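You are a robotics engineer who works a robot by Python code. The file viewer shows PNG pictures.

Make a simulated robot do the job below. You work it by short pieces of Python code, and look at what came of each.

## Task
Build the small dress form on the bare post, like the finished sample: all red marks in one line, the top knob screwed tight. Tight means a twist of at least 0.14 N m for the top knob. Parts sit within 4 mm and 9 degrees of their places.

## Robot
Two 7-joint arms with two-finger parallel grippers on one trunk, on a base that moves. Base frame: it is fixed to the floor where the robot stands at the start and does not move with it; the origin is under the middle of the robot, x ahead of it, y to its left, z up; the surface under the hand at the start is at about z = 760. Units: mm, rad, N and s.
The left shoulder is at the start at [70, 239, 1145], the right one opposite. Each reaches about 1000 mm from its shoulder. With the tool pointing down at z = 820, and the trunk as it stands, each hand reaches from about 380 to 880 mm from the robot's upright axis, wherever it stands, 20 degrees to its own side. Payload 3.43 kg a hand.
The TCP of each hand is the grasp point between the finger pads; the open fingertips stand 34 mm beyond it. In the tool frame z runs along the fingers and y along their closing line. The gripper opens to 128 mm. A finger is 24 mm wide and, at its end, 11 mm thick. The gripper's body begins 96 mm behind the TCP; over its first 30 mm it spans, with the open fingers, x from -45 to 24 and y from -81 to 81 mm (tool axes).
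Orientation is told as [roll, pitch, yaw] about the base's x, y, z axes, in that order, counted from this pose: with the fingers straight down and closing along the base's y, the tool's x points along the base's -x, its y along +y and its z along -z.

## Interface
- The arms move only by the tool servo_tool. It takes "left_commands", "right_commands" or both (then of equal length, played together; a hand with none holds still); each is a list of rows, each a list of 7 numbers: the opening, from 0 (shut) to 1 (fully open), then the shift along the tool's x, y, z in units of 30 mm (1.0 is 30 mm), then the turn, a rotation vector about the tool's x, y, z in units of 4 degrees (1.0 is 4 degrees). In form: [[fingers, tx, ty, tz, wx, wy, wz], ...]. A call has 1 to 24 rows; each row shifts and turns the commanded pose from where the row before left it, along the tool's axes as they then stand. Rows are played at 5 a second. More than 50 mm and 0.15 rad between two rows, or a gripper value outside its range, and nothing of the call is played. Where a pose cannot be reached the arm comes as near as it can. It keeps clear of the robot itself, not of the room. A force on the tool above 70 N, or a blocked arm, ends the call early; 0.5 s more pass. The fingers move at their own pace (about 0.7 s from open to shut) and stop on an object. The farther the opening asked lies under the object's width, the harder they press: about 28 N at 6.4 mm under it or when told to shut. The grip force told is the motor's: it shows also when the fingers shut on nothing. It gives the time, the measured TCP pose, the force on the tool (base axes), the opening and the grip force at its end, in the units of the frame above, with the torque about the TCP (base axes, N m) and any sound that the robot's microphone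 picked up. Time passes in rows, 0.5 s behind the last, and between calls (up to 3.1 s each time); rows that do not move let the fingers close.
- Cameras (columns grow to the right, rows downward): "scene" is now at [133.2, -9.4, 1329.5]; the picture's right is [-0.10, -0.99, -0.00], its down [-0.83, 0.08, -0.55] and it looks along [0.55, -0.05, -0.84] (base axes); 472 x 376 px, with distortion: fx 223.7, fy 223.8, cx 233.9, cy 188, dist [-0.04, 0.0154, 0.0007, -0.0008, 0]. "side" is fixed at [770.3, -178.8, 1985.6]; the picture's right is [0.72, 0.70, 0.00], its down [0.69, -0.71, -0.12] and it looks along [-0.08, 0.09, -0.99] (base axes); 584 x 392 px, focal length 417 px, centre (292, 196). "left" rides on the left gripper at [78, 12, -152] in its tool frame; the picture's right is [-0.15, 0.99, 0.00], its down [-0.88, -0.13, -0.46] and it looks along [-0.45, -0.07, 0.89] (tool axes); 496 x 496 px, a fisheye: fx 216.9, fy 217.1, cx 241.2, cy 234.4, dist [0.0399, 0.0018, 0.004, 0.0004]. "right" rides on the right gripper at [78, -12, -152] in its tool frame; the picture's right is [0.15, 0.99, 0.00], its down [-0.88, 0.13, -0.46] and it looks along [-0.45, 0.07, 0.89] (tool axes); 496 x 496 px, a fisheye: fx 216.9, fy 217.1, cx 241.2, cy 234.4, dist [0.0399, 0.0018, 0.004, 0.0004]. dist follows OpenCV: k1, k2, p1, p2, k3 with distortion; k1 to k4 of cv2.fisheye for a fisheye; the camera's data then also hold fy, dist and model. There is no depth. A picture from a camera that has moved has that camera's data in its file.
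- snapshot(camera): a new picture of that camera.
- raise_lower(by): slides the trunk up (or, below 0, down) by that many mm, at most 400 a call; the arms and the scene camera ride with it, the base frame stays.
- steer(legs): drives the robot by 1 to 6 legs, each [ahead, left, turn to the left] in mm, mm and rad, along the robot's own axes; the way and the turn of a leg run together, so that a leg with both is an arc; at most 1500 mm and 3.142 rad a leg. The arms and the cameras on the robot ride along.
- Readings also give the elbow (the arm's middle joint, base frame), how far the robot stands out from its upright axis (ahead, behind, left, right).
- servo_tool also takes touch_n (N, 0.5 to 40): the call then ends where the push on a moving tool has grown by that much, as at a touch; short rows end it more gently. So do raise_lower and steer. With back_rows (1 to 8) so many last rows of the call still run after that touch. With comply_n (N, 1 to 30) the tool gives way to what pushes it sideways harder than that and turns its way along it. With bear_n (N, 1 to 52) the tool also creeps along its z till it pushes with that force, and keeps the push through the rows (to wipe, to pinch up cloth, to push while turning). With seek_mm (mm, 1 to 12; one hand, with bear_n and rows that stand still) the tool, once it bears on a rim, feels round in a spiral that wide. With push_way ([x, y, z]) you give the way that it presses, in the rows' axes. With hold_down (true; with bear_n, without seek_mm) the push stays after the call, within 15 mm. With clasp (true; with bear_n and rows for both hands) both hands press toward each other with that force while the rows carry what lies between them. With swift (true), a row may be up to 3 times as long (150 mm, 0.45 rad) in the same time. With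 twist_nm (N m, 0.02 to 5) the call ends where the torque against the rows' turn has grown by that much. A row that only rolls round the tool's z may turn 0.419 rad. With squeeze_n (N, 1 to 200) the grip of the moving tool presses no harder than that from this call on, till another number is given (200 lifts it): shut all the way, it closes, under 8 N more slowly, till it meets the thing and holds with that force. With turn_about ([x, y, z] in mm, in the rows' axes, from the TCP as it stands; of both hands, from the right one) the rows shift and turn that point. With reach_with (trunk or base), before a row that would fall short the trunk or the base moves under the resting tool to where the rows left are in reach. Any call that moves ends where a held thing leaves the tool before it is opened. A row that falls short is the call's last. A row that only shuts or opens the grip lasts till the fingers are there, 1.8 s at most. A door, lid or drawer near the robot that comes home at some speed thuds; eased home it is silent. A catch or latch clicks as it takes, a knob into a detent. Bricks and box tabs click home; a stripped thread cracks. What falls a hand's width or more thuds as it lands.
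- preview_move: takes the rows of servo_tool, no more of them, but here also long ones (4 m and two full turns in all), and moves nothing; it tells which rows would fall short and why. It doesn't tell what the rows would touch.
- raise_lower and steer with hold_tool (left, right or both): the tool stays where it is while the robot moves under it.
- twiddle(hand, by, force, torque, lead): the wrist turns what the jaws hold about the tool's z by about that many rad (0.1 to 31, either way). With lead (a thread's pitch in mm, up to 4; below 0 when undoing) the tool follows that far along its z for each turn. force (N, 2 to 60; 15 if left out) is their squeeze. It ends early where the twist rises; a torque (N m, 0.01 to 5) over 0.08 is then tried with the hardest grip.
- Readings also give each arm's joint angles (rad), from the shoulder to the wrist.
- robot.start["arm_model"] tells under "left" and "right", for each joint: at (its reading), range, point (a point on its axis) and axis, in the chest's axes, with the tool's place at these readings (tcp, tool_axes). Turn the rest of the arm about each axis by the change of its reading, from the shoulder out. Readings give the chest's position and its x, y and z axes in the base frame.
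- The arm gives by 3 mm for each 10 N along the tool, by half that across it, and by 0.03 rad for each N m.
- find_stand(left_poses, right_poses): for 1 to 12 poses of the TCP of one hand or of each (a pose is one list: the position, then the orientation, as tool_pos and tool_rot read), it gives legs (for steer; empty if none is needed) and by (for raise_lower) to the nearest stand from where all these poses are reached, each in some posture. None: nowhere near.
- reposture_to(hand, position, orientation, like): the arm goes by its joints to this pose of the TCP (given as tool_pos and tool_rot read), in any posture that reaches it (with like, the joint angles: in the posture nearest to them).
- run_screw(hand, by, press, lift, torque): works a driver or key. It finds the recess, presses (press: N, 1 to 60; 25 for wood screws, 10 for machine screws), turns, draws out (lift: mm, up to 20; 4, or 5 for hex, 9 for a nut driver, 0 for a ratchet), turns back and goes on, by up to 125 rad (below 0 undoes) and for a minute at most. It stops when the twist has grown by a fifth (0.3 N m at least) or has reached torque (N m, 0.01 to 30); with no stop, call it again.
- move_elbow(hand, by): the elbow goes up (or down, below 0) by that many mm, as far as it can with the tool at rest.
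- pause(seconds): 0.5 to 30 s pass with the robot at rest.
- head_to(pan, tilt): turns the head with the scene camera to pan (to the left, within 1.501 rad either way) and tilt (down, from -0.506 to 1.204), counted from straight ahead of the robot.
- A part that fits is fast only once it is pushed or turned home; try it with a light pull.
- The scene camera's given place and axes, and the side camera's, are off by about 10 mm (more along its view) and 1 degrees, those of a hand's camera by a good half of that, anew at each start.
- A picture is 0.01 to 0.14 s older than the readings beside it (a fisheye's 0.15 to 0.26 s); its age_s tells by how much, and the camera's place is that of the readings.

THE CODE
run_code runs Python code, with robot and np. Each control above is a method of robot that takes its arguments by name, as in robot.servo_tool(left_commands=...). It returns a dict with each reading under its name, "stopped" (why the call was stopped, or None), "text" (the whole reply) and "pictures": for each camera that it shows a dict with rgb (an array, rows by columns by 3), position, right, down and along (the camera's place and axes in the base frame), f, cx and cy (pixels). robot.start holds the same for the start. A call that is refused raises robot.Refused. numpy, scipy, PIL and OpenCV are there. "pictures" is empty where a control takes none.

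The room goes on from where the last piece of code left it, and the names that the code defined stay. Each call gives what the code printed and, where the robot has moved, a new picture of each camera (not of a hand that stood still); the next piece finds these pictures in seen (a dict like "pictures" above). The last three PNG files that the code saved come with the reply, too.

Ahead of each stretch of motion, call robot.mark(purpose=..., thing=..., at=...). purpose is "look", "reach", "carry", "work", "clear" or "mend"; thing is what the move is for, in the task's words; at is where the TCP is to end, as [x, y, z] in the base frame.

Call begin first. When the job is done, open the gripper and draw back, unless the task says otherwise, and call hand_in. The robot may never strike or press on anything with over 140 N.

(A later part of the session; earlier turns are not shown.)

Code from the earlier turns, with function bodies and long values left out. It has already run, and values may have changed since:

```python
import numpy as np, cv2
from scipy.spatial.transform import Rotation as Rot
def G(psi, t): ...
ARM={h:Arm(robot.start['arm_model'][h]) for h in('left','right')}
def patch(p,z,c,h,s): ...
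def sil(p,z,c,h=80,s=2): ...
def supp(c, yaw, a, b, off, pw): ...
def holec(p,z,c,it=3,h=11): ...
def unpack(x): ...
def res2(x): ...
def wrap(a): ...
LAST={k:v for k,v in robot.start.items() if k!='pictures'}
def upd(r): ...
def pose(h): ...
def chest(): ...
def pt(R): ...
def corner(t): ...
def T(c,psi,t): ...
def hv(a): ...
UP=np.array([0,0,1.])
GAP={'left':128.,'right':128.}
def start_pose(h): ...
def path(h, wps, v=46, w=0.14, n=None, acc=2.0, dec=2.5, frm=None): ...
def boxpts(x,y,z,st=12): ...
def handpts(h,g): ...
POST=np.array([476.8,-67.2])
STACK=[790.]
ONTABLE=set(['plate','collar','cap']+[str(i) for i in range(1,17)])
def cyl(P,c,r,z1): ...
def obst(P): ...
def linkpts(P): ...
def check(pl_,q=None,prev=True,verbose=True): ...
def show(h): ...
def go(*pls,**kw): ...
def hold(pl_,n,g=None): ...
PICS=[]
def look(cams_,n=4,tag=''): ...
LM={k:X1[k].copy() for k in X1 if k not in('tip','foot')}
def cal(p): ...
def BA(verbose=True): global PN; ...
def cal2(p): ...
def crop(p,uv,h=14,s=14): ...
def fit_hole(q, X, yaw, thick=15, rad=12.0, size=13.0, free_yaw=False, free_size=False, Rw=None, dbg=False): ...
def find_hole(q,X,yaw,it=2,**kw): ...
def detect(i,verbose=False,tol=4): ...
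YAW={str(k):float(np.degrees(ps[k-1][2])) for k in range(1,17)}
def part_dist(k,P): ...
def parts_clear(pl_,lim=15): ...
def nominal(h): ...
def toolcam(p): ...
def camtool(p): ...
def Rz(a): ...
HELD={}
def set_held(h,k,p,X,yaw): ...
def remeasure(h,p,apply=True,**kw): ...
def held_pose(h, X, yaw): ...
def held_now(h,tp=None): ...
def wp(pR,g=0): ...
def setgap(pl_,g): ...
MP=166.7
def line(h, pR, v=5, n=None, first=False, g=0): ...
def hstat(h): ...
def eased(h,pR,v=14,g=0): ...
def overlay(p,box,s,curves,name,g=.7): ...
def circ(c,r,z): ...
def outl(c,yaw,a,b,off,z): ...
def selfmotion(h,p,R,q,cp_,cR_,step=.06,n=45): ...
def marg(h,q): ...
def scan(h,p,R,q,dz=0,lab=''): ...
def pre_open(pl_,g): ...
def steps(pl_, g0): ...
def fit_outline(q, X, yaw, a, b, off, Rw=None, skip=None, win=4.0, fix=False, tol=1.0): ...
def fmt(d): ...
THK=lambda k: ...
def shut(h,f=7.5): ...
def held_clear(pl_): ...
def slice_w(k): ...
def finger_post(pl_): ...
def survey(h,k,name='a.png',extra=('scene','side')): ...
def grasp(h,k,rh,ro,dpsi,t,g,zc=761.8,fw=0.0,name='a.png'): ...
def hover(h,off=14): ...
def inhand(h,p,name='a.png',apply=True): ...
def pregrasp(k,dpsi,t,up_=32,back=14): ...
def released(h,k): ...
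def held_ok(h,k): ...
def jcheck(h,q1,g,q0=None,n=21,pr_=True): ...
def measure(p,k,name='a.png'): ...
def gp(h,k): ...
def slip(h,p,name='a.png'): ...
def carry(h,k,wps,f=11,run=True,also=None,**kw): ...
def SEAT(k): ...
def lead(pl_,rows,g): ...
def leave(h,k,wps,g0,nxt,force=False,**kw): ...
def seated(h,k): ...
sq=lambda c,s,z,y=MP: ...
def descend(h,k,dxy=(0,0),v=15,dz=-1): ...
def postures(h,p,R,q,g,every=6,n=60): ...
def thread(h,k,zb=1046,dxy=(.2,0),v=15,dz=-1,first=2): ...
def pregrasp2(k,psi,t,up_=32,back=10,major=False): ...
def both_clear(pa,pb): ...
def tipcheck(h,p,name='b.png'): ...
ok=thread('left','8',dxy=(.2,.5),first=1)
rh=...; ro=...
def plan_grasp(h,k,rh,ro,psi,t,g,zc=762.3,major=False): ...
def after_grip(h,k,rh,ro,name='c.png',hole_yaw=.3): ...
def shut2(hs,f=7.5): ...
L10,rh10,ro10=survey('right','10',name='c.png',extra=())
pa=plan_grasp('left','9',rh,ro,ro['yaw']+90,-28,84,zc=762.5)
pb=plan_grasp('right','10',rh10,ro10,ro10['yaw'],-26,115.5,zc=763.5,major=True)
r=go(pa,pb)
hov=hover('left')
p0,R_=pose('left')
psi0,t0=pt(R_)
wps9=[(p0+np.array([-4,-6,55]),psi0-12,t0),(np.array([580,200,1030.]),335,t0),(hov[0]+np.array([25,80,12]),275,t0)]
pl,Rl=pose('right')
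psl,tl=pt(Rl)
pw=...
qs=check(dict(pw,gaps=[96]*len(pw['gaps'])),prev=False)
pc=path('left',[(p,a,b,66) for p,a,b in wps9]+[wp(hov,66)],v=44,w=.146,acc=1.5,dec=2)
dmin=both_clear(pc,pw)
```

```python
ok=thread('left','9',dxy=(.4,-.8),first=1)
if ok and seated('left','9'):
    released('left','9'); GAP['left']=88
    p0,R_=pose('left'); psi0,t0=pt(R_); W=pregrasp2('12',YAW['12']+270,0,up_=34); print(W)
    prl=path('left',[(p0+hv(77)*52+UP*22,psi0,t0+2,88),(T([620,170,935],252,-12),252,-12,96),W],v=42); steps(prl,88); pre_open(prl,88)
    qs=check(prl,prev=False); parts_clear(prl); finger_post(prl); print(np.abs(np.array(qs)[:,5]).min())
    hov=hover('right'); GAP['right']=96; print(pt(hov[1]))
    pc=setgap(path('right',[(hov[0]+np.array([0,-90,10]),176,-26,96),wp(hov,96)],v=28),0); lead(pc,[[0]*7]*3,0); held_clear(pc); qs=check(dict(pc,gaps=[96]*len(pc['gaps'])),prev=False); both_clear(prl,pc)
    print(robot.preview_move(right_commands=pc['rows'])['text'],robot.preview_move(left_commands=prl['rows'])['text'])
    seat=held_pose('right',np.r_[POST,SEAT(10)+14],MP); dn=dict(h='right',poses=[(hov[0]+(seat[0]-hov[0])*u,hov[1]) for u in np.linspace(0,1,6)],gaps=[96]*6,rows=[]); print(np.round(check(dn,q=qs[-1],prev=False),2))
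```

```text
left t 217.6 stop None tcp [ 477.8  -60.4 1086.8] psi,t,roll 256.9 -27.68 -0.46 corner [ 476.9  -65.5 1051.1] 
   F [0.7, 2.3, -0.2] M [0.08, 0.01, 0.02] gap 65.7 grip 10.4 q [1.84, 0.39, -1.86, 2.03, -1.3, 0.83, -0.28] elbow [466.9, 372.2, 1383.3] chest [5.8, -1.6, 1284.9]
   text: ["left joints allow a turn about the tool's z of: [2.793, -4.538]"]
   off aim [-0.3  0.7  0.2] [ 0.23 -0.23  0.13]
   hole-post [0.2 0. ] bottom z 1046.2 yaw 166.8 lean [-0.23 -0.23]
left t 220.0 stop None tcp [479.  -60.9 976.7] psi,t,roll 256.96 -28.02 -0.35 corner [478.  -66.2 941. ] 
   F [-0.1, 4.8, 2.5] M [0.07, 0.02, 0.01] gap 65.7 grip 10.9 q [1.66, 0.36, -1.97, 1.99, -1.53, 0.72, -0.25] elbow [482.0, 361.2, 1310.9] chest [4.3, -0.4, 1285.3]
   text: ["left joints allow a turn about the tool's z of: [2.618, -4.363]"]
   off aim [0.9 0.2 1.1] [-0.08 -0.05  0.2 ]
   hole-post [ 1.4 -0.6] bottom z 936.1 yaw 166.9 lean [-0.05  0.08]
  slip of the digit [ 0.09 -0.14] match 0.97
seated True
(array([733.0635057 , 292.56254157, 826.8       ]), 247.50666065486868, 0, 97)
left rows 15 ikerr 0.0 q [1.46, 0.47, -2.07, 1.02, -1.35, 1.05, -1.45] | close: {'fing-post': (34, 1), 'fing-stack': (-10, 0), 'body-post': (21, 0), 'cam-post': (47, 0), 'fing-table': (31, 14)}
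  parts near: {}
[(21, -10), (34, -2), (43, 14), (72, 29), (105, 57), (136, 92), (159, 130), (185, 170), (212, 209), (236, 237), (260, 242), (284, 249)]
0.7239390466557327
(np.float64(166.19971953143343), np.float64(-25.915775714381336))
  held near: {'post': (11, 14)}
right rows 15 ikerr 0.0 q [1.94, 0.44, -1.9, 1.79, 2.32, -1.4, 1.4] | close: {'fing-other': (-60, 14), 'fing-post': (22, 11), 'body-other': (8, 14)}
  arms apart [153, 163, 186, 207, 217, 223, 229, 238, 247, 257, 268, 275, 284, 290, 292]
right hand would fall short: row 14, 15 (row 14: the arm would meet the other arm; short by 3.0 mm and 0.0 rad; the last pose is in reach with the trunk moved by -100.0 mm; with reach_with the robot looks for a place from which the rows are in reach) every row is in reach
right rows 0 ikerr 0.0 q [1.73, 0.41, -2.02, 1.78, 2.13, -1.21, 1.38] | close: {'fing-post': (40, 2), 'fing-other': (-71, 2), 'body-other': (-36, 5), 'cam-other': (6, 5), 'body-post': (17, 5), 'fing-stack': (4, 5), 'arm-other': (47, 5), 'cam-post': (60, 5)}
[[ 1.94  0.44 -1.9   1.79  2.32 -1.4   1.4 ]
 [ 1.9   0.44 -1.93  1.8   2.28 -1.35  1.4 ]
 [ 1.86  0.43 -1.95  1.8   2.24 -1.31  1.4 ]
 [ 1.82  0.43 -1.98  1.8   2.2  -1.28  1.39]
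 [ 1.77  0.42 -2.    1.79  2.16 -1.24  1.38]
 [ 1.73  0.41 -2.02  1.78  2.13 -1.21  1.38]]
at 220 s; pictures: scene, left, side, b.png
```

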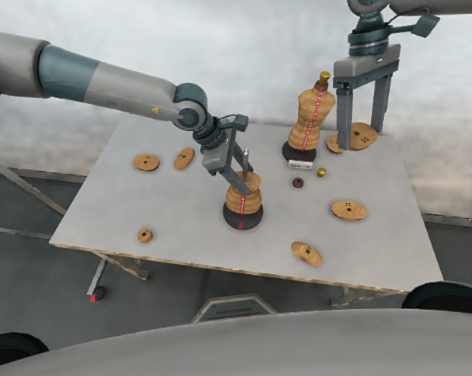

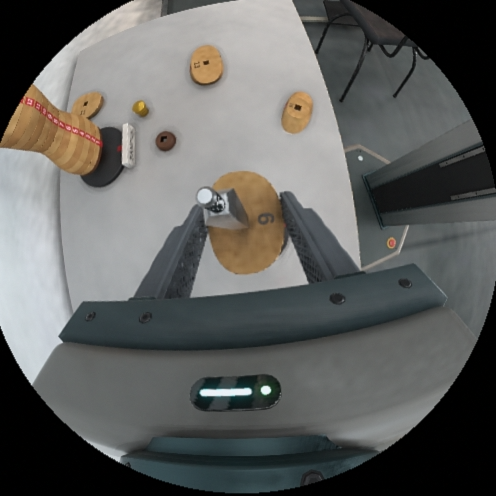

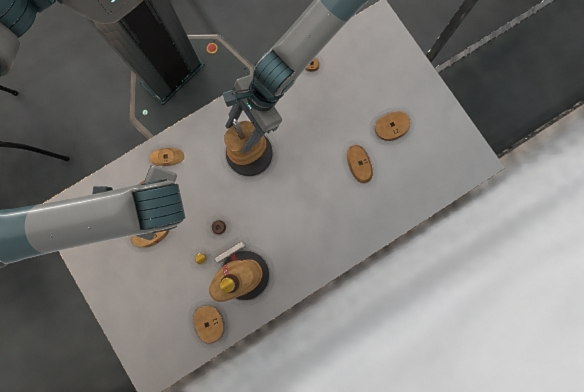

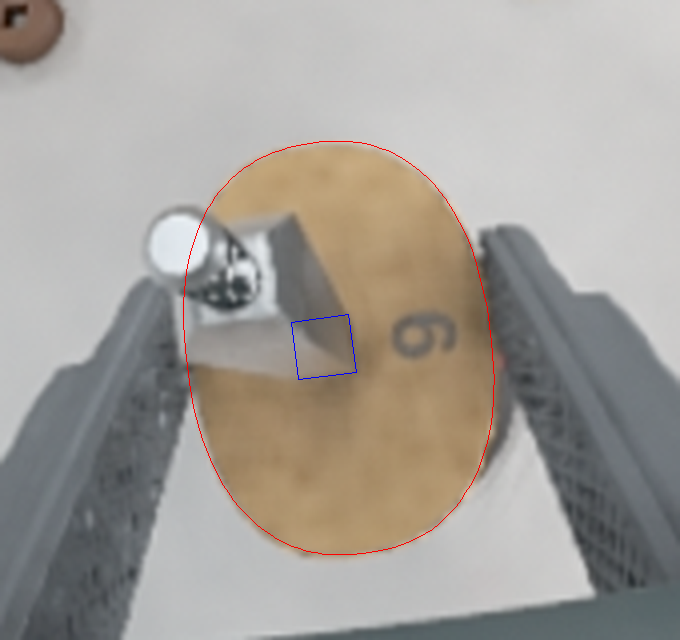

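```python
def pad(pl_,N): return pl_['rows']+[[pl_['rows'][-1][0],0,0,0,0,0,0]]*(N-len(pl_['rows']))
def prev2(pa,pb):
    N=max(len(pa['rows']),len(pb['rows'])); t_=robot.preview_move(**{p['h']+'_commands':pad(p,N) for p in(pa,pb)})['text']; print('  preview both:',t_); return t_=='every row is in reach'
if prev2(prl,pc):
    robot.mark(purpose='carry',thing='slice 10',at=[float(v) for v in seat[0]])
    r=go(prl,pc); hstat('right')
    L=look(['right'],tag='hover 10'); d=slip('right',L['right']); tipcheck('right',L['right'])
    L12,rh12,ro12=survey('left','12',name='c.png',extra=())
```

```text
preview both: every row is in reach
left t 225.5 stop None tcp [735.3 289.4 824.7] psi,t,roll 247.15 -0.4 0.17 corner [735.5 290.1 790.7] 
   F [0.3, 0.6, 0.7] M [0.03, 0.01, 0.01] gap 97.1 grip 0.2 q [1.45, 0.48, -2.05, 1.04, -1.37, 1.05, -1.44] elbow [456.9, 410.9, 1224.3] chest [6.2, 0.9, 1285.7]
   text: ["left joints allow a turn about the tool's z of: [1.571, -4.538]", "right joints allow a turn about the tool's z of: [2.094, -4.712]"]
   off aim [ 2.2 -3.2 -2.1] [-0.3   0.31 -0.36]
right t 225.5 stop None tcp [ 479.8  -64.9 1137.9] psi,t,roll 166.12 -25.73 -0.21 corner [ 475.9  -64.1 1102.1] 
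   F [0.3, -0.3, -0.8] M [-0.01, 0.01, 0.04] gap 95.5 grip 10.3 q [1.94, 0.44, -1.91, 1.8, 2.32, -1.39, 1.42] elbow [447.2, -396.7, 1423.6] chest [6.2, 0.9, 1285.7]
   text: ["left joints allow a turn about the tool's z of: [1.571, -4.538]", "right joints allow a turn about the tool's z of: [2.094, -4.712]"]
   off aim [ 0.  -0.1 -1.6] [-0.25 -0.13 -0.08]
   hole-post [ 0.1 -0.2] bottom z 1096.9 yaw 166.6 lean [-0.13  0.28]
  slip of the digit [-0.18 -0.  ] match 0.99
  hole by camera data [ 479.9  -64.7 1110.9] by reading [ 480.   -65.5 1111.9]
hole {'X': [730.78, 295.03, 773.31], 'yaw': -21.96, 'size': 12.6, 'sig': 0.61, 'rel': 0.05, 'n': 420} LM [730.  293.8 773.3]
rim {'C': [732.9, 294.27, 773.31], 'yaw': -23.6, 'a': 53.96, 'b': 36.98, 'med': 0.31, 'n': 90} off 2.2 0.2 model -22.5 53.5 37.1 1.9
at 226 s; pictures: scene, right, left, side, a.png, b.png, c.png
```

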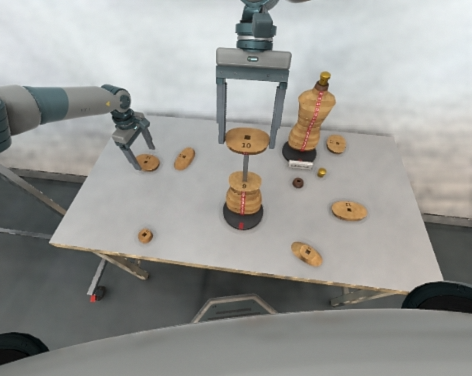

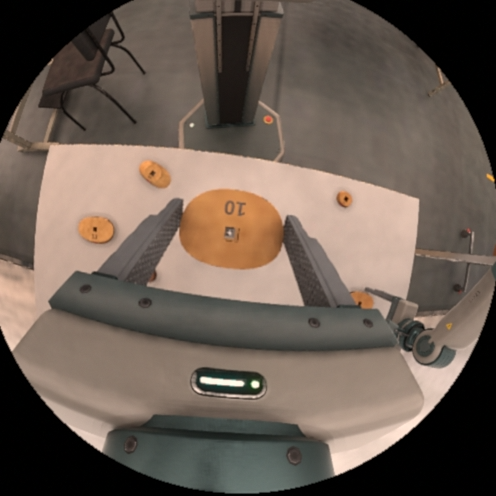

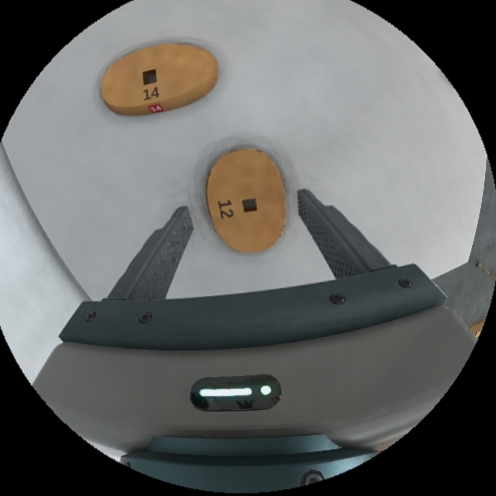

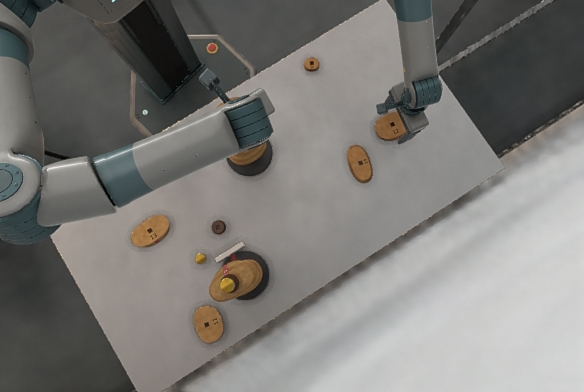

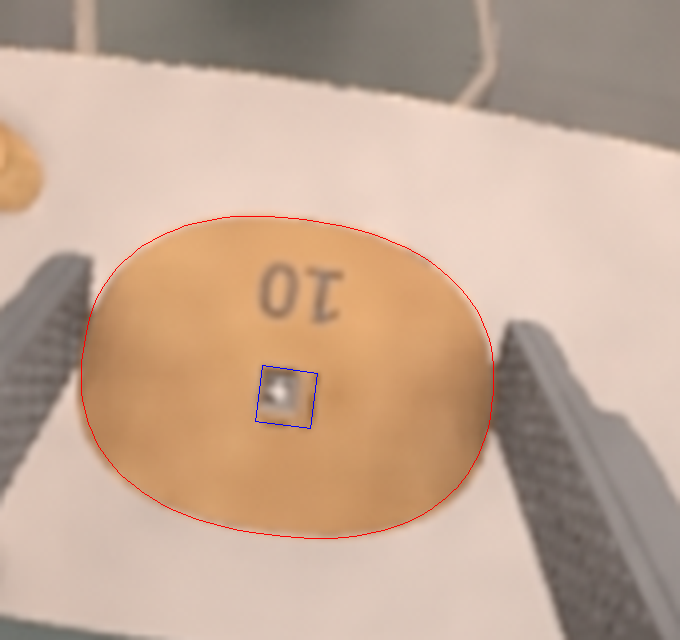

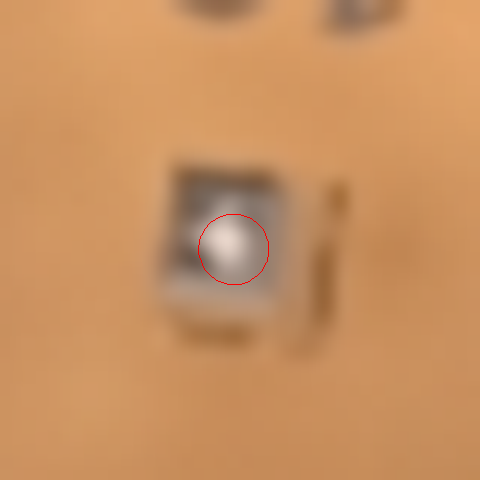

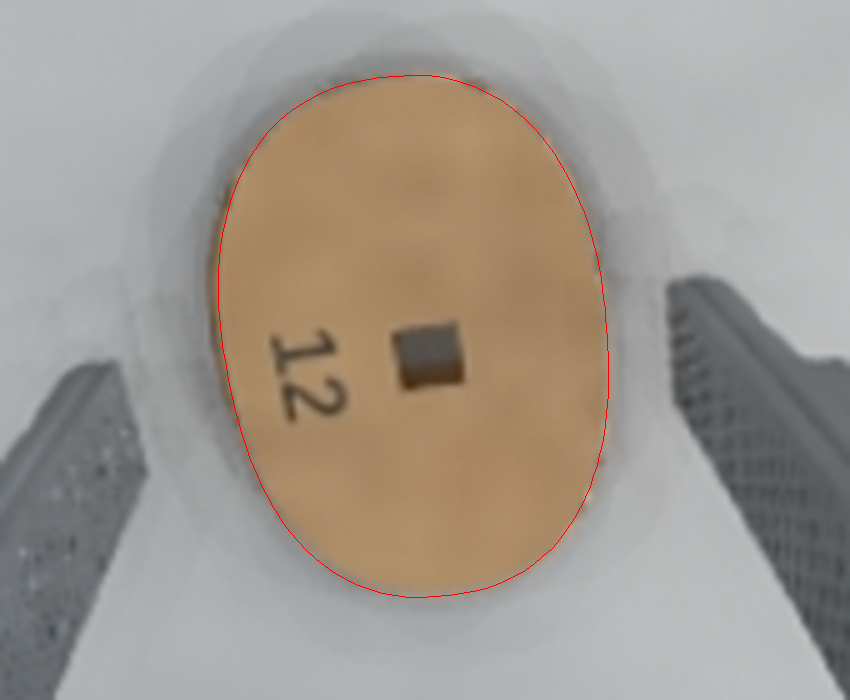

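```python
import inspect
hstat('right')
seat=held_pose('right',np.r_[POST,SEAT('10')+15],MP)
robot.mark(purpose='carry',thing='slice 10',at=[float(v) for v in seat[0]])
ok=thread('right','10',dxy=(0,0)); print(ok)
print(seated('right','10'))
print(LAST['right_ft_force'], LAST['right_joint angles'])
```

```text
hole-post [ 0.1 -0.2] bottom z 1096.9 yaw 166.6 lean [-0.13  0.28]
right t 228.2 stop None tcp [ 480.2  -65.6 1086.3] psi,t,roll 166.06 -25.84 0.15 corner [ 476.3  -64.5 1050.5] 
   F [0.7, -1.1, 1.5] M [-0.04, 0.02, -0.01] gap 95.5 grip 10.6 q [1.86, 0.44, -1.94, 1.82, 2.24, -1.32, 1.42] elbow [458.3, -394.8, 1389.6] chest [6.1, 0.7, 1285.8]
   text: ["right joints allow a turn about the tool's z of: [2.094, -4.712]"]
   off aim [ 0.4 -0.8 -0.7] [ 0.1  -0.1  -0.14]
   hole-post [ 0.5 -0.8] bottom z 1045.3 yaw 166.6 lean [-0.1 -0.1]
right t 230.5 stop None tcp [478.8 -65.4 991.6] psi,t,roll 166.59 -26.18 0.0 corner [474.7 -64.4 955.8] 
   F [-0.8, -2.2, 3.0] M [-0.04, 0.01, -0.02] gap 95.5 grip 10.4 q [1.71, 0.42, -1.99, 1.79, 2.1, -1.23, 1.4] elbow [471.8, -386.7, 1328.7] chest [6.2, 0.6, 1285.8]
   text: ["right joints allow a turn about the tool's z of: [2.094, -4.538]"]
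   off aim [-1.  -0.6  0.6] [0.03 0.27 0.39]
   hole-post [-1.1 -0.6] bottom z 950.6 yaw 167.1 lean [ 0.27 -0.03]
True
  slip of the digit [-0.15  0.01] match 0.98
seated True
True
[-0.8, -2.2, 3.0] [1.71, 0.417, -1.99, 1.792, 2.105, -1.23, 1.4]
at 230 s; pictures: scene, right, side, b.png
```

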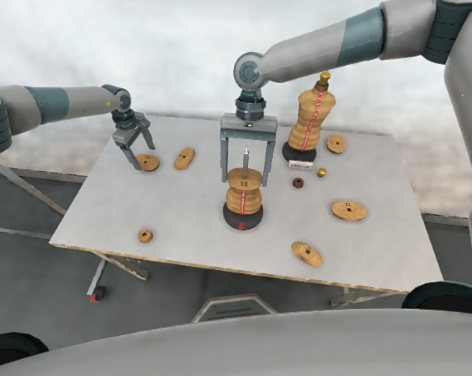

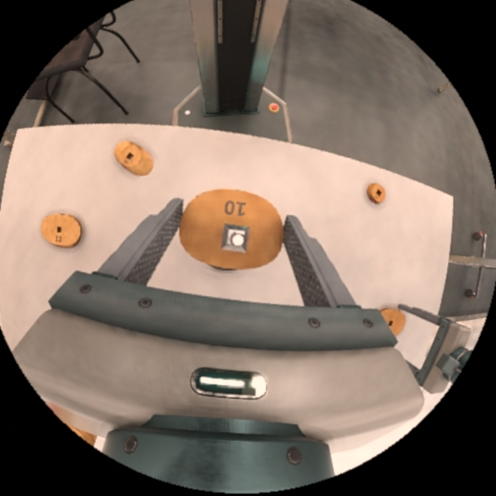

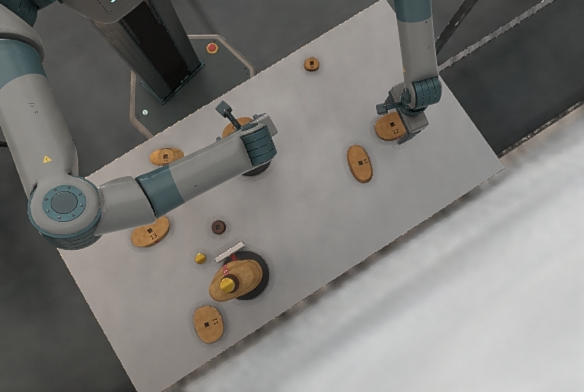

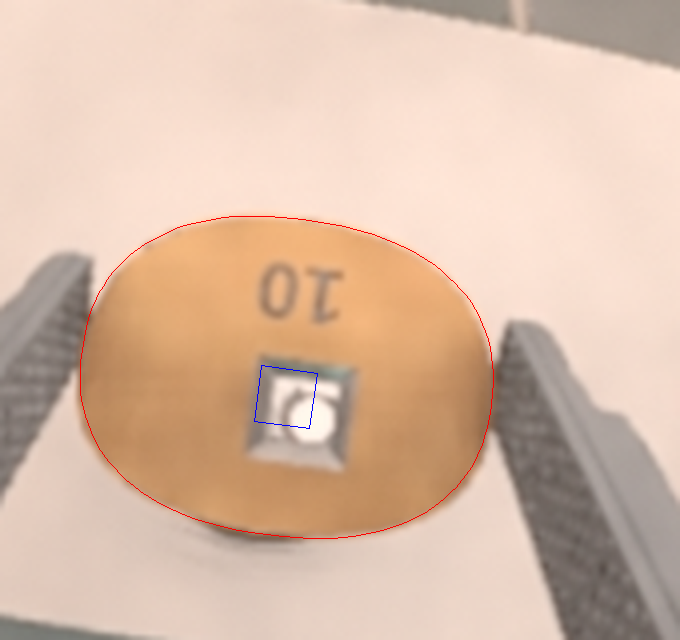

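```python
print(pose('right')[0], pt(pose('right')[1]))
STACK[0]=SEAT('10')+15
pg=pregrasp('11',90,12,up_=32,back=10); print(pg)
p0=pose('right')[0]
GAP['right']=116
wps=[(p0+np.array([12,-3,70]),166,-22,116),(p0+np.array([20,-25,140]),164,-14,116),(np.array([560,-330,1110.]),160,0,110),(np.array([690,-510,960.]),156.4,10,pg[3]),pg]
pr=path('right',wps); print(len(pr['rows'])); steps(pr,116)
qs=np.array(check(pr,prev=True)); parts_clear(pr); finger_post(pr)
print(qs.round(2))
for (p,R) in pr['poses']: print(p.round(0),np.round(pt(R),0))
```

```text
[478.8 -65.4 991.6] (np.float64(166.59278759393874), np.float64(-26.184171237478626))
(array([ 742.29829871, -495.27275027,  826.55195871]), 156.3633838804572, 12, 95)
20
right rows 20 ikerr 0.0001 q [1.45, 0.73, -2.1, 0.98, 1.7, -0.85, 0.7] | close: {'fing-post': (31, 4), 'fing-stack': (7, 0), 'body-post': (26, 0), 'fing-sample': (23, 11), 'body-sample': (9, 19), 'arm-sample': (35, 19), 'fing-table': (29, 19)}
  preview: every row is in reach
  parts near: {}
[(26, 7), (50, 47), (46, 92), (37, 130), (31, 128), (60, 128), (100, 133), (144, 151), (188, 178), (230, 211), (273, 245), (307, 279)]
[[ 1.74  0.43 -1.98  1.79  2.12 -1.25  1.4 ]
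 [ 1.81  0.44 -1.95  1.81  2.14 -1.28  1.42]
 [ 1.9   0.46 -1.93  1.85  2.15 -1.31  1.47]
 [ 1.99  0.5  -1.93  1.9   2.12 -1.33  1.52]
 [ 2.02  0.59 -1.96  1.95  2.04 -1.32  1.51]
 [ 2.04  0.67 -1.99  1.97  1.99 -1.34  1.47]
 [ 2.05  0.76 -2.02  1.98  1.93 -1.35  1.41]
 [ 2.06  0.84 -2.05  1.96  1.88 -1.37  1.34]
 [ 2.06  0.91 -2.07  1.93  1.83 -1.38  1.27]
 [ 2.05  0.96 -2.09  1.88  1.78 -1.37  1.19]
 [ 2.03  1.   -2.11  1.82  1.73 -1.35  1.11]
 [ 1.99  1.02 -2.12  1.74  1.68 -1.31  1.04]
 [ 1.94  1.02 -2.14  1.64  1.65 -1.25  0.96]
 [ 1.88  1.01 -2.14  1.54  1.64 -1.18  0.9 ]
 [ 1.8   0.97 -2.14  1.42  1.64 -1.11  0.84]
 [ 1.71  0.92 -2.14  1.31  1.64 -1.03  0.8 ]
 [ 1.62  0.86 -2.13  1.21  1.66 -0.95  0.77]
 [ 1.53  0.79 -2.12  1.09  1.68 -0.89  0.74]
 [ 1.47  0.74 -2.11  1.01  1.7  -0.86  0.71]
 [ 1.45  0.73 -2.1   0.98  1.7  -0.85  0.7 ]]
[ 482.  -66. 1009.] [167. -25.]
[ 489.  -68. 1049.] [166. -23.]
[ 494.  -73. 1094.] [165. -19.]
[ 499.  -92. 1132.] [164. -14.]
[ 510. -136. 1130.] [163.  -9.]
[ 520. -180. 1127.] [162.  -7.]
[ 529. -224. 1123.] [161.  -5.]
[ 540. -267. 1119.] [161.  -3.]
[ 553. -310. 1113.] [160.  -1.]
[ 569. -351. 1105.] [160.   1.]
[ 588. -389. 1089.] [159.   3.]
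[ 608. -424. 1070.] [158.   5.]
[ 629. -457. 1046.] [158.   6.]
[ 651. -484. 1018.] [157.   8.]
[ 674. -505.  985.] [157.   9.]
[ 697. -510.  947.] [156.  10.]
[ 715. -509.  906.] [156.  11.]
[ 731. -504.  864.] [156.  12.]
[ 739. -498.  837.] [156.  12.]
[ 742. -495.  827.] [156.  12.]
at 230 s; pictures: scene, side
```

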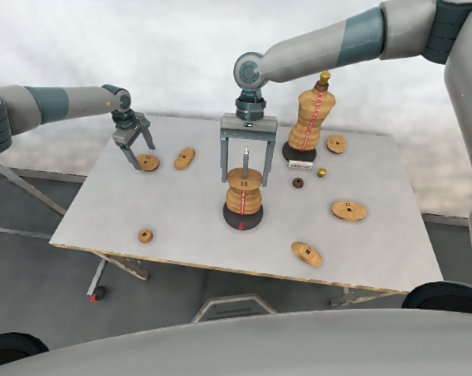

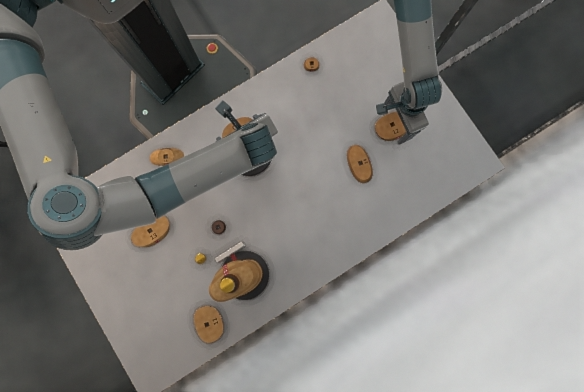

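```python
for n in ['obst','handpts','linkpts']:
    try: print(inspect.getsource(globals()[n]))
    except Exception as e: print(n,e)
cp_,cR_=chest(); A=ARM['right']
for psi,t in [(156.4,12),(156.4,6),(156.4,0),(156.4,-5),(246.4,0),(246.4,-10),(246.4,10)]:
    cen=np.r_[LM['11'][:2],762.]; p=T(cen,psi,t); R=G(psi,t); q,e=A.ik(p,R,qs[-1],cp_,cR_,it=60)
    P=A.fk(q,cp_,cR_)[2]
    o={k:round(obst(p+v@R.T)['sample']) for k,v in handpts('right',95).items()}
    print(psi,t,np.round(e,3),q.round(2),o,[round(obst(x)['sample']-r) for x,r in linkpts(P)])
```

```text
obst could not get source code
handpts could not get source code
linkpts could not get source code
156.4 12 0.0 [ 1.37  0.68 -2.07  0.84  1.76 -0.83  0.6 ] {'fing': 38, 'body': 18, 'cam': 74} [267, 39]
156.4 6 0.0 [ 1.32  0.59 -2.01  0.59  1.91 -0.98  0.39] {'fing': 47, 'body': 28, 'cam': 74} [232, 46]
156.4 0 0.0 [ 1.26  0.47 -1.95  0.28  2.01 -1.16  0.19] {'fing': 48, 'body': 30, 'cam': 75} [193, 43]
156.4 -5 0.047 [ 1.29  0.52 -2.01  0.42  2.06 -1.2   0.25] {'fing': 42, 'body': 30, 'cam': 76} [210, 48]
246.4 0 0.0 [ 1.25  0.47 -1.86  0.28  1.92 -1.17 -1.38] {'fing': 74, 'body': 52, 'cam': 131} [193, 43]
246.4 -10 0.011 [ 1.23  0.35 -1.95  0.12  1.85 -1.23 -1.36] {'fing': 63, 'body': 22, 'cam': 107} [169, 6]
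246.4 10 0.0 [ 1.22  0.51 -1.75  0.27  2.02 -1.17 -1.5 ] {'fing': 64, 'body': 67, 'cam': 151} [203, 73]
at 230 s; pictures: none, as the robot has not moved
```

```python
pg=pregrasp('11',90,7,up_=32,back=0); pg=(pg[0]+np.array([0,-5,0]),)+pg[1:]; print(pg)
wps=[(p0+np.array([12,-3,70]),166,-22,116),(p0+np.array([18,-25,138]),164,-14,116),(np.array([545,-335,1105.]),160,0,110),(np.array([685,-522,955.]),156.4,6,pg[3]),pg]
ok=leave('right','10',wps,116,'11')
if ok: L11,rh11,ro11=survey('right','11')
```

```text
(array([ 754.29766791, -505.52428047,  826.00900128]), 156.3633838804572, 7, 95)
right rows 21 ikerr 0.0001 q [1.39, 0.64, -2.05, 0.72, 1.88, -0.97, 0.47] | close: {'fing-post': (28, 5), 'fing-stack': (0, 0), 'body-post': (17, 0), 'fing-sample': (40, 13), 'body-sample': (27, 20), 'fing-table': (29, 20), 'arm-sample': (51, 20)}
  parts near: {}
  every row is in reach min q6 0.97 post [17, 26, 50, 46, 33, 28, 61, 102, 147, 191, 234, 278, 313, 345, 376, 402, 410, 412, 413, 411, 410] stack [0, 8, 48, 93, 128, 126, 125, 130, 150, 179, 212, 248, 283, 318, 351, 368, 375, 371, 367, 363, 361] sample 27
right t 236.2 stop None tcp [ 753.  -503.2  824.2] psi,t,roll 156.52 6.88 0.06 corner [ 745.8 -500.   789. ] 
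   F [-0.7, -0.2, 0.0] M [0.04, 0.02, 0.01] gap 95.5 grip 0.1 q [1.4, 0.66, -2.02, 0.77, 1.83, -0.98, 0.51] elbow [417.9, -480.4, 1209.9] chest [6.6, -0.4, 1286.4]
   text: ["right joints allow a turn about the tool's z of: [2.618, -3.491]"]
   off aim [-1.3  2.3 -1.8] [0.1  0.09 0.15]
hole {'X': [746.73, -501.36, 773.27], 'yaw': 63.65, 'size': 12.6, 'sig': 0.76, 'rel': 0.07, 'n': 403} LM [ 745.4 -501.4  773.3]
rim {'C': [748.34, -496.65, 773.27], 'yaw': 64.26, 'a': 50.4, 'b': 38.24, 'med': 0.32, 'n': 90} off 4.9 0.6 model 66.4 50.2 37.5 4.4
at 236 s; pictures: scene, right, side, a.png
```

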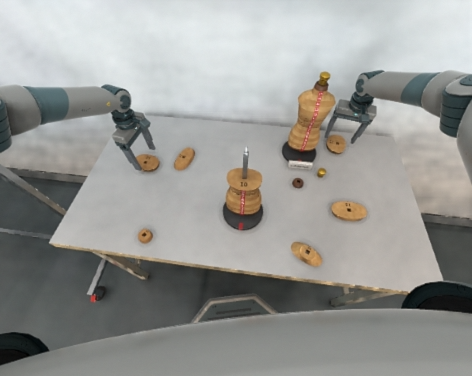

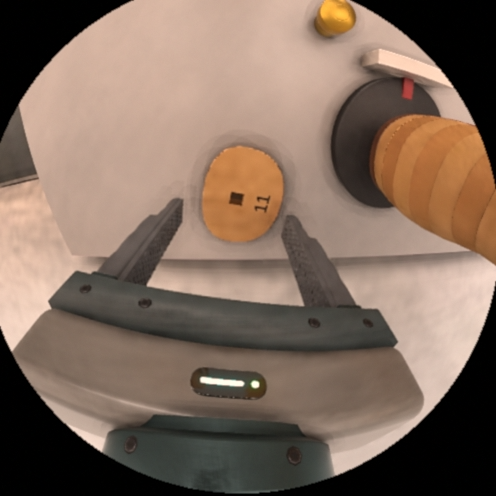

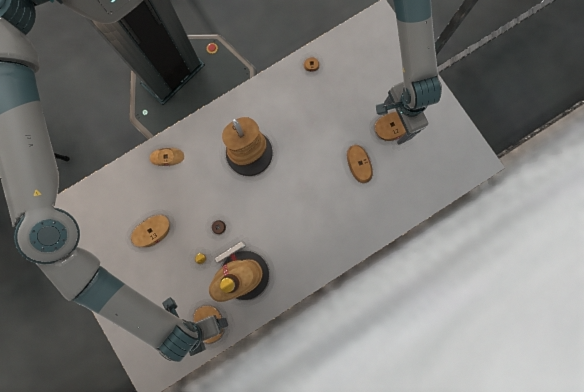

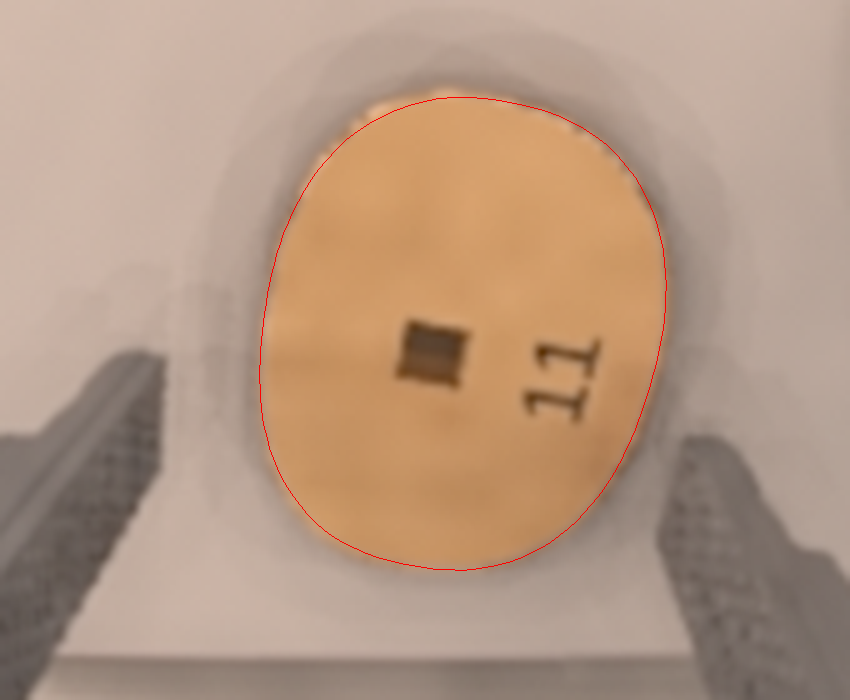

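```python
L12,rh12,ro12=survey('left','12',extra=())
show('left')
pa=plan_grasp('right','11',rh11,ro11,ro11['yaw']+90,7,95,zc=762.3)
pb=plan_grasp('left','12',rh12,ro12,ro12['yaw']+270,0,97,zc=762.3)
print(len(pa['rows']),len(pb['rows']),pa['poses'][-1][0],pb['poses'][-1][0],slice_w('11'),slice_w('12'))
check(pa); check(pb)
```

```text
hole {'X': [730.99, 296.91, 773.31], 'yaw': -21.71, 'size': 12.6, 'sig': 0.63, 'rel': 0.06, 'n': 414} LM [730.  293.8 773.3]
rim {'C': [733.19, 296.01, 773.31], 'yaw': -23.04, 'a': 54.36, 'b': 37.13, 'med': 0.3, 'n': 90} off 2.4 0.0 model -22.5 53.5 37.1 1.9
left t 236.2 stop None tcp [735.  288.4 825.9] psi,t,roll 247.15 -0.29 0.17 corner [735.1 288.9 791.9] 
   F [0.4, 0.0, -0.2] M [0.0, -0.02, -0.02] gap 97.1 grip 0.1 q [1.45, 0.48, -2.05, 1.04, -1.37, 1.05, -1.44] elbow [460.4, 412.8, 1222.5] chest [6.6, -0.4, 1286.4]
   text: ["right joints allow a turn about the tool's z of: [2.618, -3.491]"]
  parts near: {'11': (np.float64(9.0), 4)}
  parts near: {'12': (np.float64(9.3), 2)}
5 5 [ 755.31578499 -500.364722    797.50900128] [733.94345251 295.34540274 796.3       ] (np.float64(74.9212392664944), np.float64(4.381337527606327)) (np.float64(77.02619369202617), np.float64(3.3288603148404405))
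right rows 5 ikerr 0.0 q [1.32, 0.6, -2.0, 0.64, 1.86, -0.96, 0.48] | close: {'fing-sample': (44, 4), 'fing-table': (0, 4), 'body-sample': (24, 2), 'arm-sample': (41, 4)}
  preview: every row is in reach
left rows 5 ikerr 0.0 q [1.39, 0.45, -2.05, 0.95, -1.37, 1.03, -1.49] | close: {'fing-table': (0, 4)}
  preview: every row is in reach
at 236 s; pictures: scene, side, a.png
```

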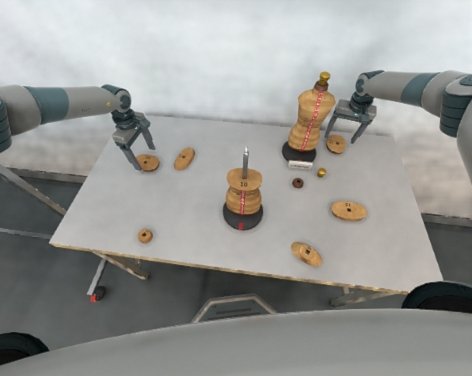

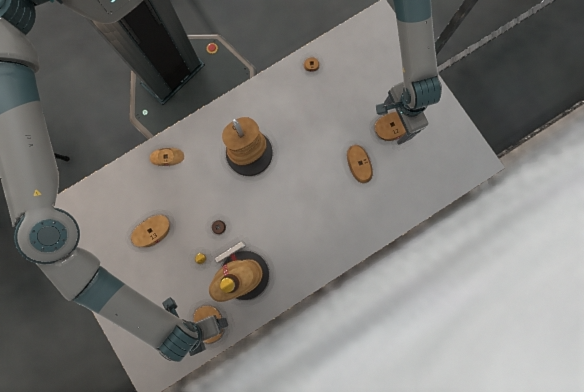

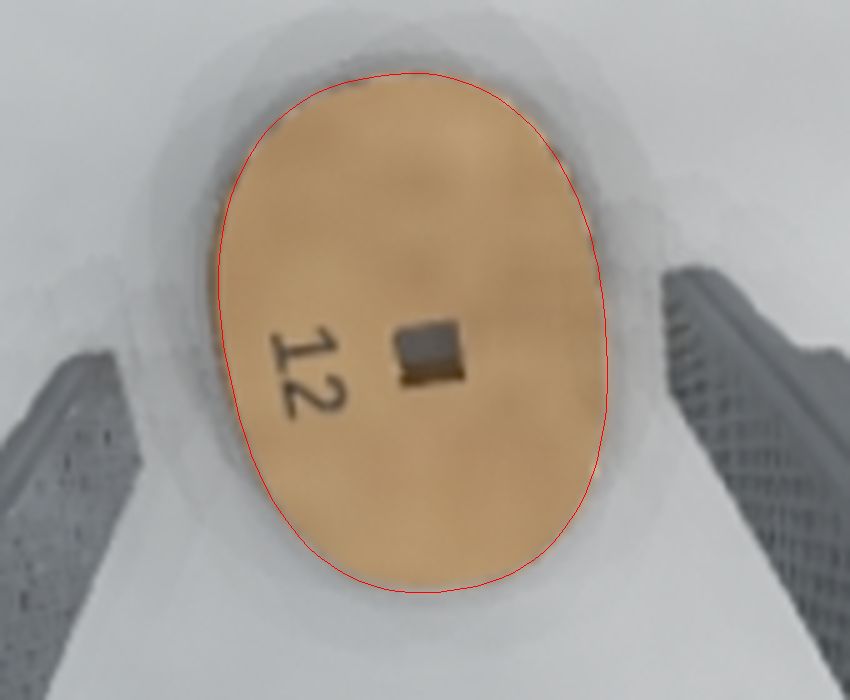

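```python
def plan_grasp(h,k,rh,ro,psi,t,g,zc=762.3,major=False,fw=0):
    i=int(k); w_,o_=slice_w(k); yaw=ro['yaw']
    if major: o_=(ro['C']-rh['X'])@hv(yaw)
    d=pose(h)[0]-camtool([p for p in PICS if p['cam']==h][-1])[0]
    cen=rh['X']+hv(yaw)*o_+d*.5+hv(psi)*fw; cen[2]=zc
    pg=setgap(path(h,[(T(cen,psi,t),psi,t,g)],v=11),g); parts_clear(pg); return pg
pa=plan_grasp('right','11',rh11,ro11,ro11['yaw']+90,6,95,zc=762.5,fw=9)
check(pa); print(pa['poses'][-1][0])
robot.mark(purpose='reach',thing='slices 11 and 12',at=[float(v) for v in pa['poses'][-1][0]])
r=go(pa,pb)
if not r['stopped']:
    shut2(['right','left'])
    after_grip('right','11',rh11,ro11,'b.png'); after_grip('left','12',rh12,ro12,'c.png')
    print(held_ok('right','11'),held_ok('left','12'))
```

```text
parts near: {'11': (np.float64(9.0), 4)}
right rows 5 ikerr 0.0 q [1.33, 0.62, -2.01, 0.68, 1.86, -0.97, 0.5] | close: {'fing-sample': (39, 4), 'fing-table': (0, 4), 'body-sample': (19, 4), 'arm-sample': (40, 4)}
  preview: every row is in reach
[ 747.76114103 -496.72272929  797.568086  ]
right t 238.2 stop None tcp [ 750.5 -496.8  797.4] psi,t,roll 154.0 6.02 0.11 corner [ 743.  -493.1  762.3] 
   F [-0.5, -0.8, 0.2] M [0.0, -0.03, -0.02] gap 95.5 grip 0.0 q [1.34, 0.63, -2.0, 0.71, 1.83, -0.97, 0.53] elbow [421.3, -466.0, 1189.6] chest [6.7, -0.4, 1286.4]
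   text: ["left joints allow a turn about the tool's z of: [1.396, -4.538]", "right joints allow a turn about the tool's z of: [2.618, -3.491]"]
   off aim [ 2.7 -0.1 -0.2] [ 0.1  -0.06 -0.26]
left t 238.2 stop None tcp [733.9 296.1 794.2] psi,t,roll 246.81 0.06 -0.06 corner [733.9 296.  760.2] 
   F [0.8, 0.2, 0.8] M [0.0, 0.03, -0.01] gap 97.1 grip 0.1 q [1.4, 0.47, -2.05, 0.98, -1.38, 1.02, -1.48] elbow [456.7, 404.0, 1204.0] chest [6.7, -0.4, 1286.4]
   text: ["left joints allow a turn about the tool's z of: [1.396, -4.538]", "right joints allow a turn about the tool's z of: [2.618, -3.491]"]
   off aim [-0.   0.8 -2.1] [ 0.03 -0.08 -0.16]
right t 240.2 stop None tcp [ 748.  -497.9  798.1] psi,t,roll 154.01 5.9 0.17 corner [ 740.5 -494.1  763. ] 
   F [0.1, -0.3, 1.0] M [-0.01, -0.03, 0.0] gap 75.8 grip 6.9 q [1.34, 0.63, -2.0, 0.71, 1.83, -0.97, 0.52] elbow [417.3, -469.8, 1191.2] chest [6.6, -0.4, 1286.4]
   text: ["left joints allow a turn about the tool's z of: [1.396, -4.538]", "right joints allow a turn about the tool's z of: [2.618, -3.491]"]
left t 240.2 stop None tcp [733.9 295.6 794.7] psi,t,roll 246.81 0.11 -0.0 corner [733.8 295.4 760.7] 
   F [0.9, -0.3, 0.4] M [-0.04, -0.07, 0.03] gap 77.9 grip 5.0 q [1.4, 0.47, -2.05, 0.99, -1.39, 1.02, -1.47] elbow [457.6, 407.0, 1205.0] chest [6.6, -0.4, 1286.4]
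   text: ["left joints allow a turn about the tool's z of: [1.396, -4.538]", "right joints allow a turn about the tool's z of: [2.618, -3.491]"]
hole {'X': [745.48, -501.18, 773.27], 'yaw': 64.48, 'size': 12.6, 'sig': 0.79, 'rel': 0.09, 'n': 471}
rim {'C': [747.43, -496.57, 773.27], 'yaw': 63.57, 'a': 50.38, 'b': 38.23, 'med': 0.29, 'n': 90}
hole {'X': [726.98, 297.76, 773.31], 'yaw': -23.38, 'size': 12.6, 'sig': 0.61, 'rel': 0.05, 'n': 562}
rim {'C': [729.02, 296.81, 773.31], 'yaw': -22.71, 'a': 53.78, 'b': 37.09, 'med': 0.22, 'n': 90}
True True
at 240 s; pictures: scene, right, left, side, b.png, c.png
```

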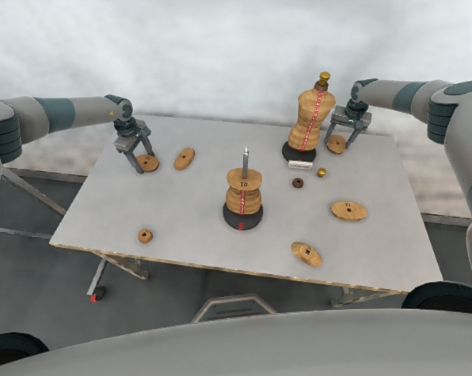

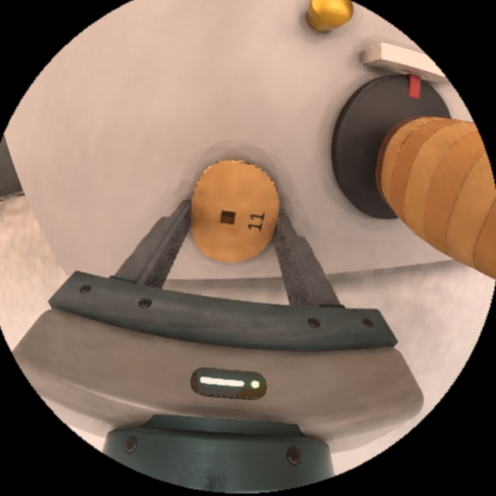

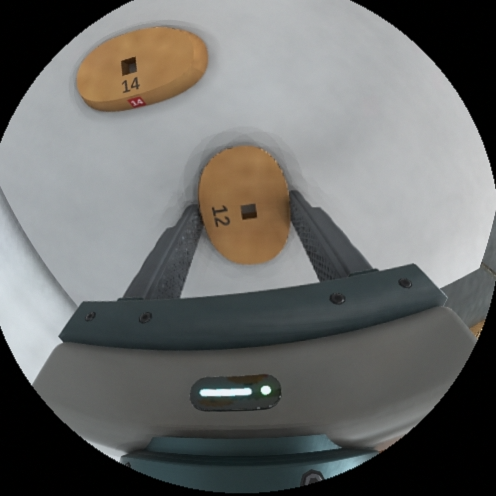

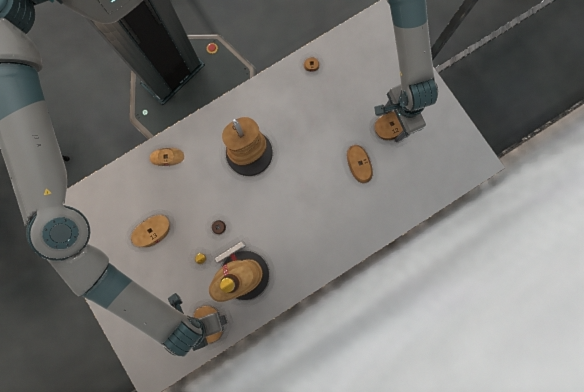

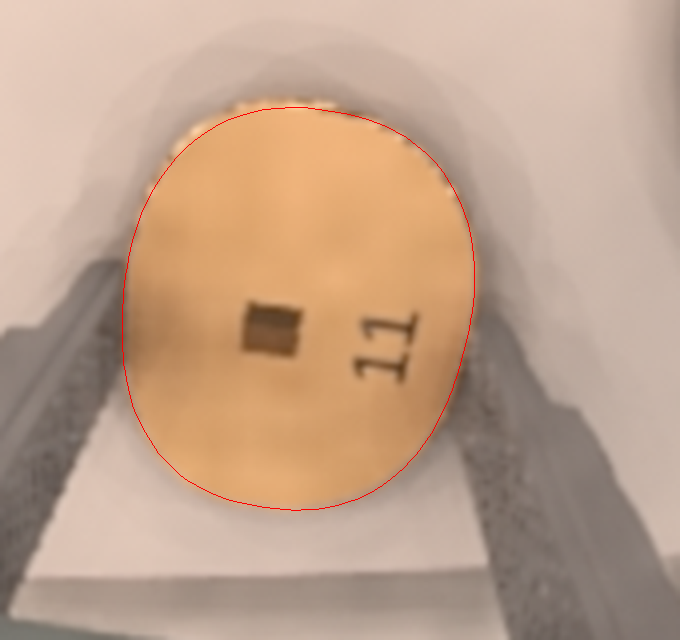

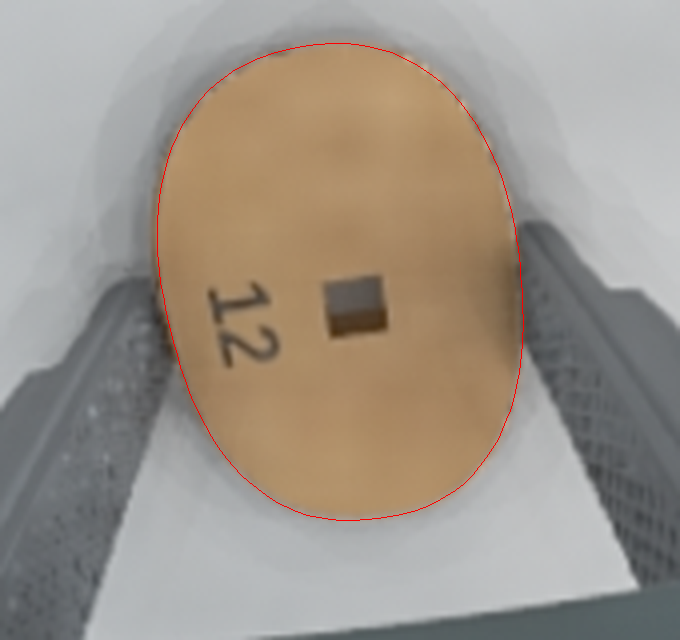

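```python
for h in ('left','right'):
    p=[p for p in PICS if p['cam']==h][-1]
    print(h,'camtool',camtool(p)[0].round(1),'pose',pose(h)[0].round(1),'X',HELD[h]['X'].round(2),HELD[h]['ab'])
    print(np.degrees(Rot.from_matrix(camtool(p)[1]@pose(h)[1].T).as_rotvec()).round(2))
    print('hover',hover(h)[0].round(1),np.round(pt(hover(h)[1]),1))
print(camtool(L12['left'])[0].round(1))
```

```text
left camtool [732.2 297.2 794. ] pose [733.9 295.6 794.7] X [ 1.57  5.07 20.71] (np.float64(53.78447390305982), np.float64(37.087585231748136), np.float64(2.2526575784843343))
[ 0.02 -0.05  0.04]
hover [ 474.6  -65.6 1134.2] [76.5  0.2]
right camtool [ 748.2 -496.1  798.8] pose [ 748.  -497.9  798.1] X [ 2.83 -5.83 25.37] (np.float64(50.37958882294051), np.float64(38.232436017041294), np.float64(4.998148138541875))
[ 0.01  0.06 -0.04]
hover [ 474.3  -63.8 1139. ] [256.8   5.8]
[735.3 288.9 825.1]
at 240 s; pictures: none, as the robot has not moved
```

```python
pr_=pose('right')[0]; pl_=pose('left')[0]
wr=[(pr_+np.array([-2,-6,55]),154,6),(np.array([665,-520,975.]),165,6),(np.array([535,-330,1125.]),215,6)]
g=LAST['left_finger_gap']; GAP['left']=g
pw=path('left',[(pl_+np.array([-3,0,50]),250,0,g),(np.array([660,270,1010.]),310,0,g),(np.array([580,200,1130.]),375,0,g)],v=44); ql=np.array(check(pw,prev=False)); held_clear(pw); parts_clear(pw); setgap(pw,0)
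print(len(pw['rows']),np.abs(ql[:,5]).min())
carry('right','11',wr,run=False)
g=LAST['right_finger_gap']
pc=path('right',[(p,a,b,g) for p,a,b in wr]+[wp(hover('right'),g)],v=44); both_clear(pc,pw); prev2(pc,pw)
```

```text
left rows 19 ikerr 0.0001 q [2.14, 0.61, -2.17, 1.86, -1.18, 1.23, 1.31] | close: {'fing-table': (16, 0)}
  held near: {'table': (14, 0)}
  parts near: {}
19 1.042674908552461
right rows 20 ikerr 0.0001 q [1.99, 0.5, -1.81, 2.14, 1.84, -1.26, 0.22] | close: {'fing-sample': (49, 0), 'fing-table': (18, 0), 'body-sample': (23, 0), 'arm-sample': (45, 0), 'fing-post': (33, 19)}
  held near: {'table': (12, 0), 'post': (9, 17)}
  parts near: {}
  preview: every row is in reach | min |q6| 0.99 margin 0.33
right rows 0 ikerr 0.0 q [1.78, 0.47, -1.96, 2.16, 1.53, -1.12, 0.32] | close: {'fing-post': (25, 11), 'fing-stack': (5, 11), 'body-post': (14, 11)}
  down: min |q6| 1.12
  arms apart [613, 616, 615, 615, 615, 611, 597, 573, 550, 528, 500, 463, 427, 390, 345, 295, 244, 199, 172, 164]
  preview both: every row is in reach
at 240 s; pictures: scene, side
```

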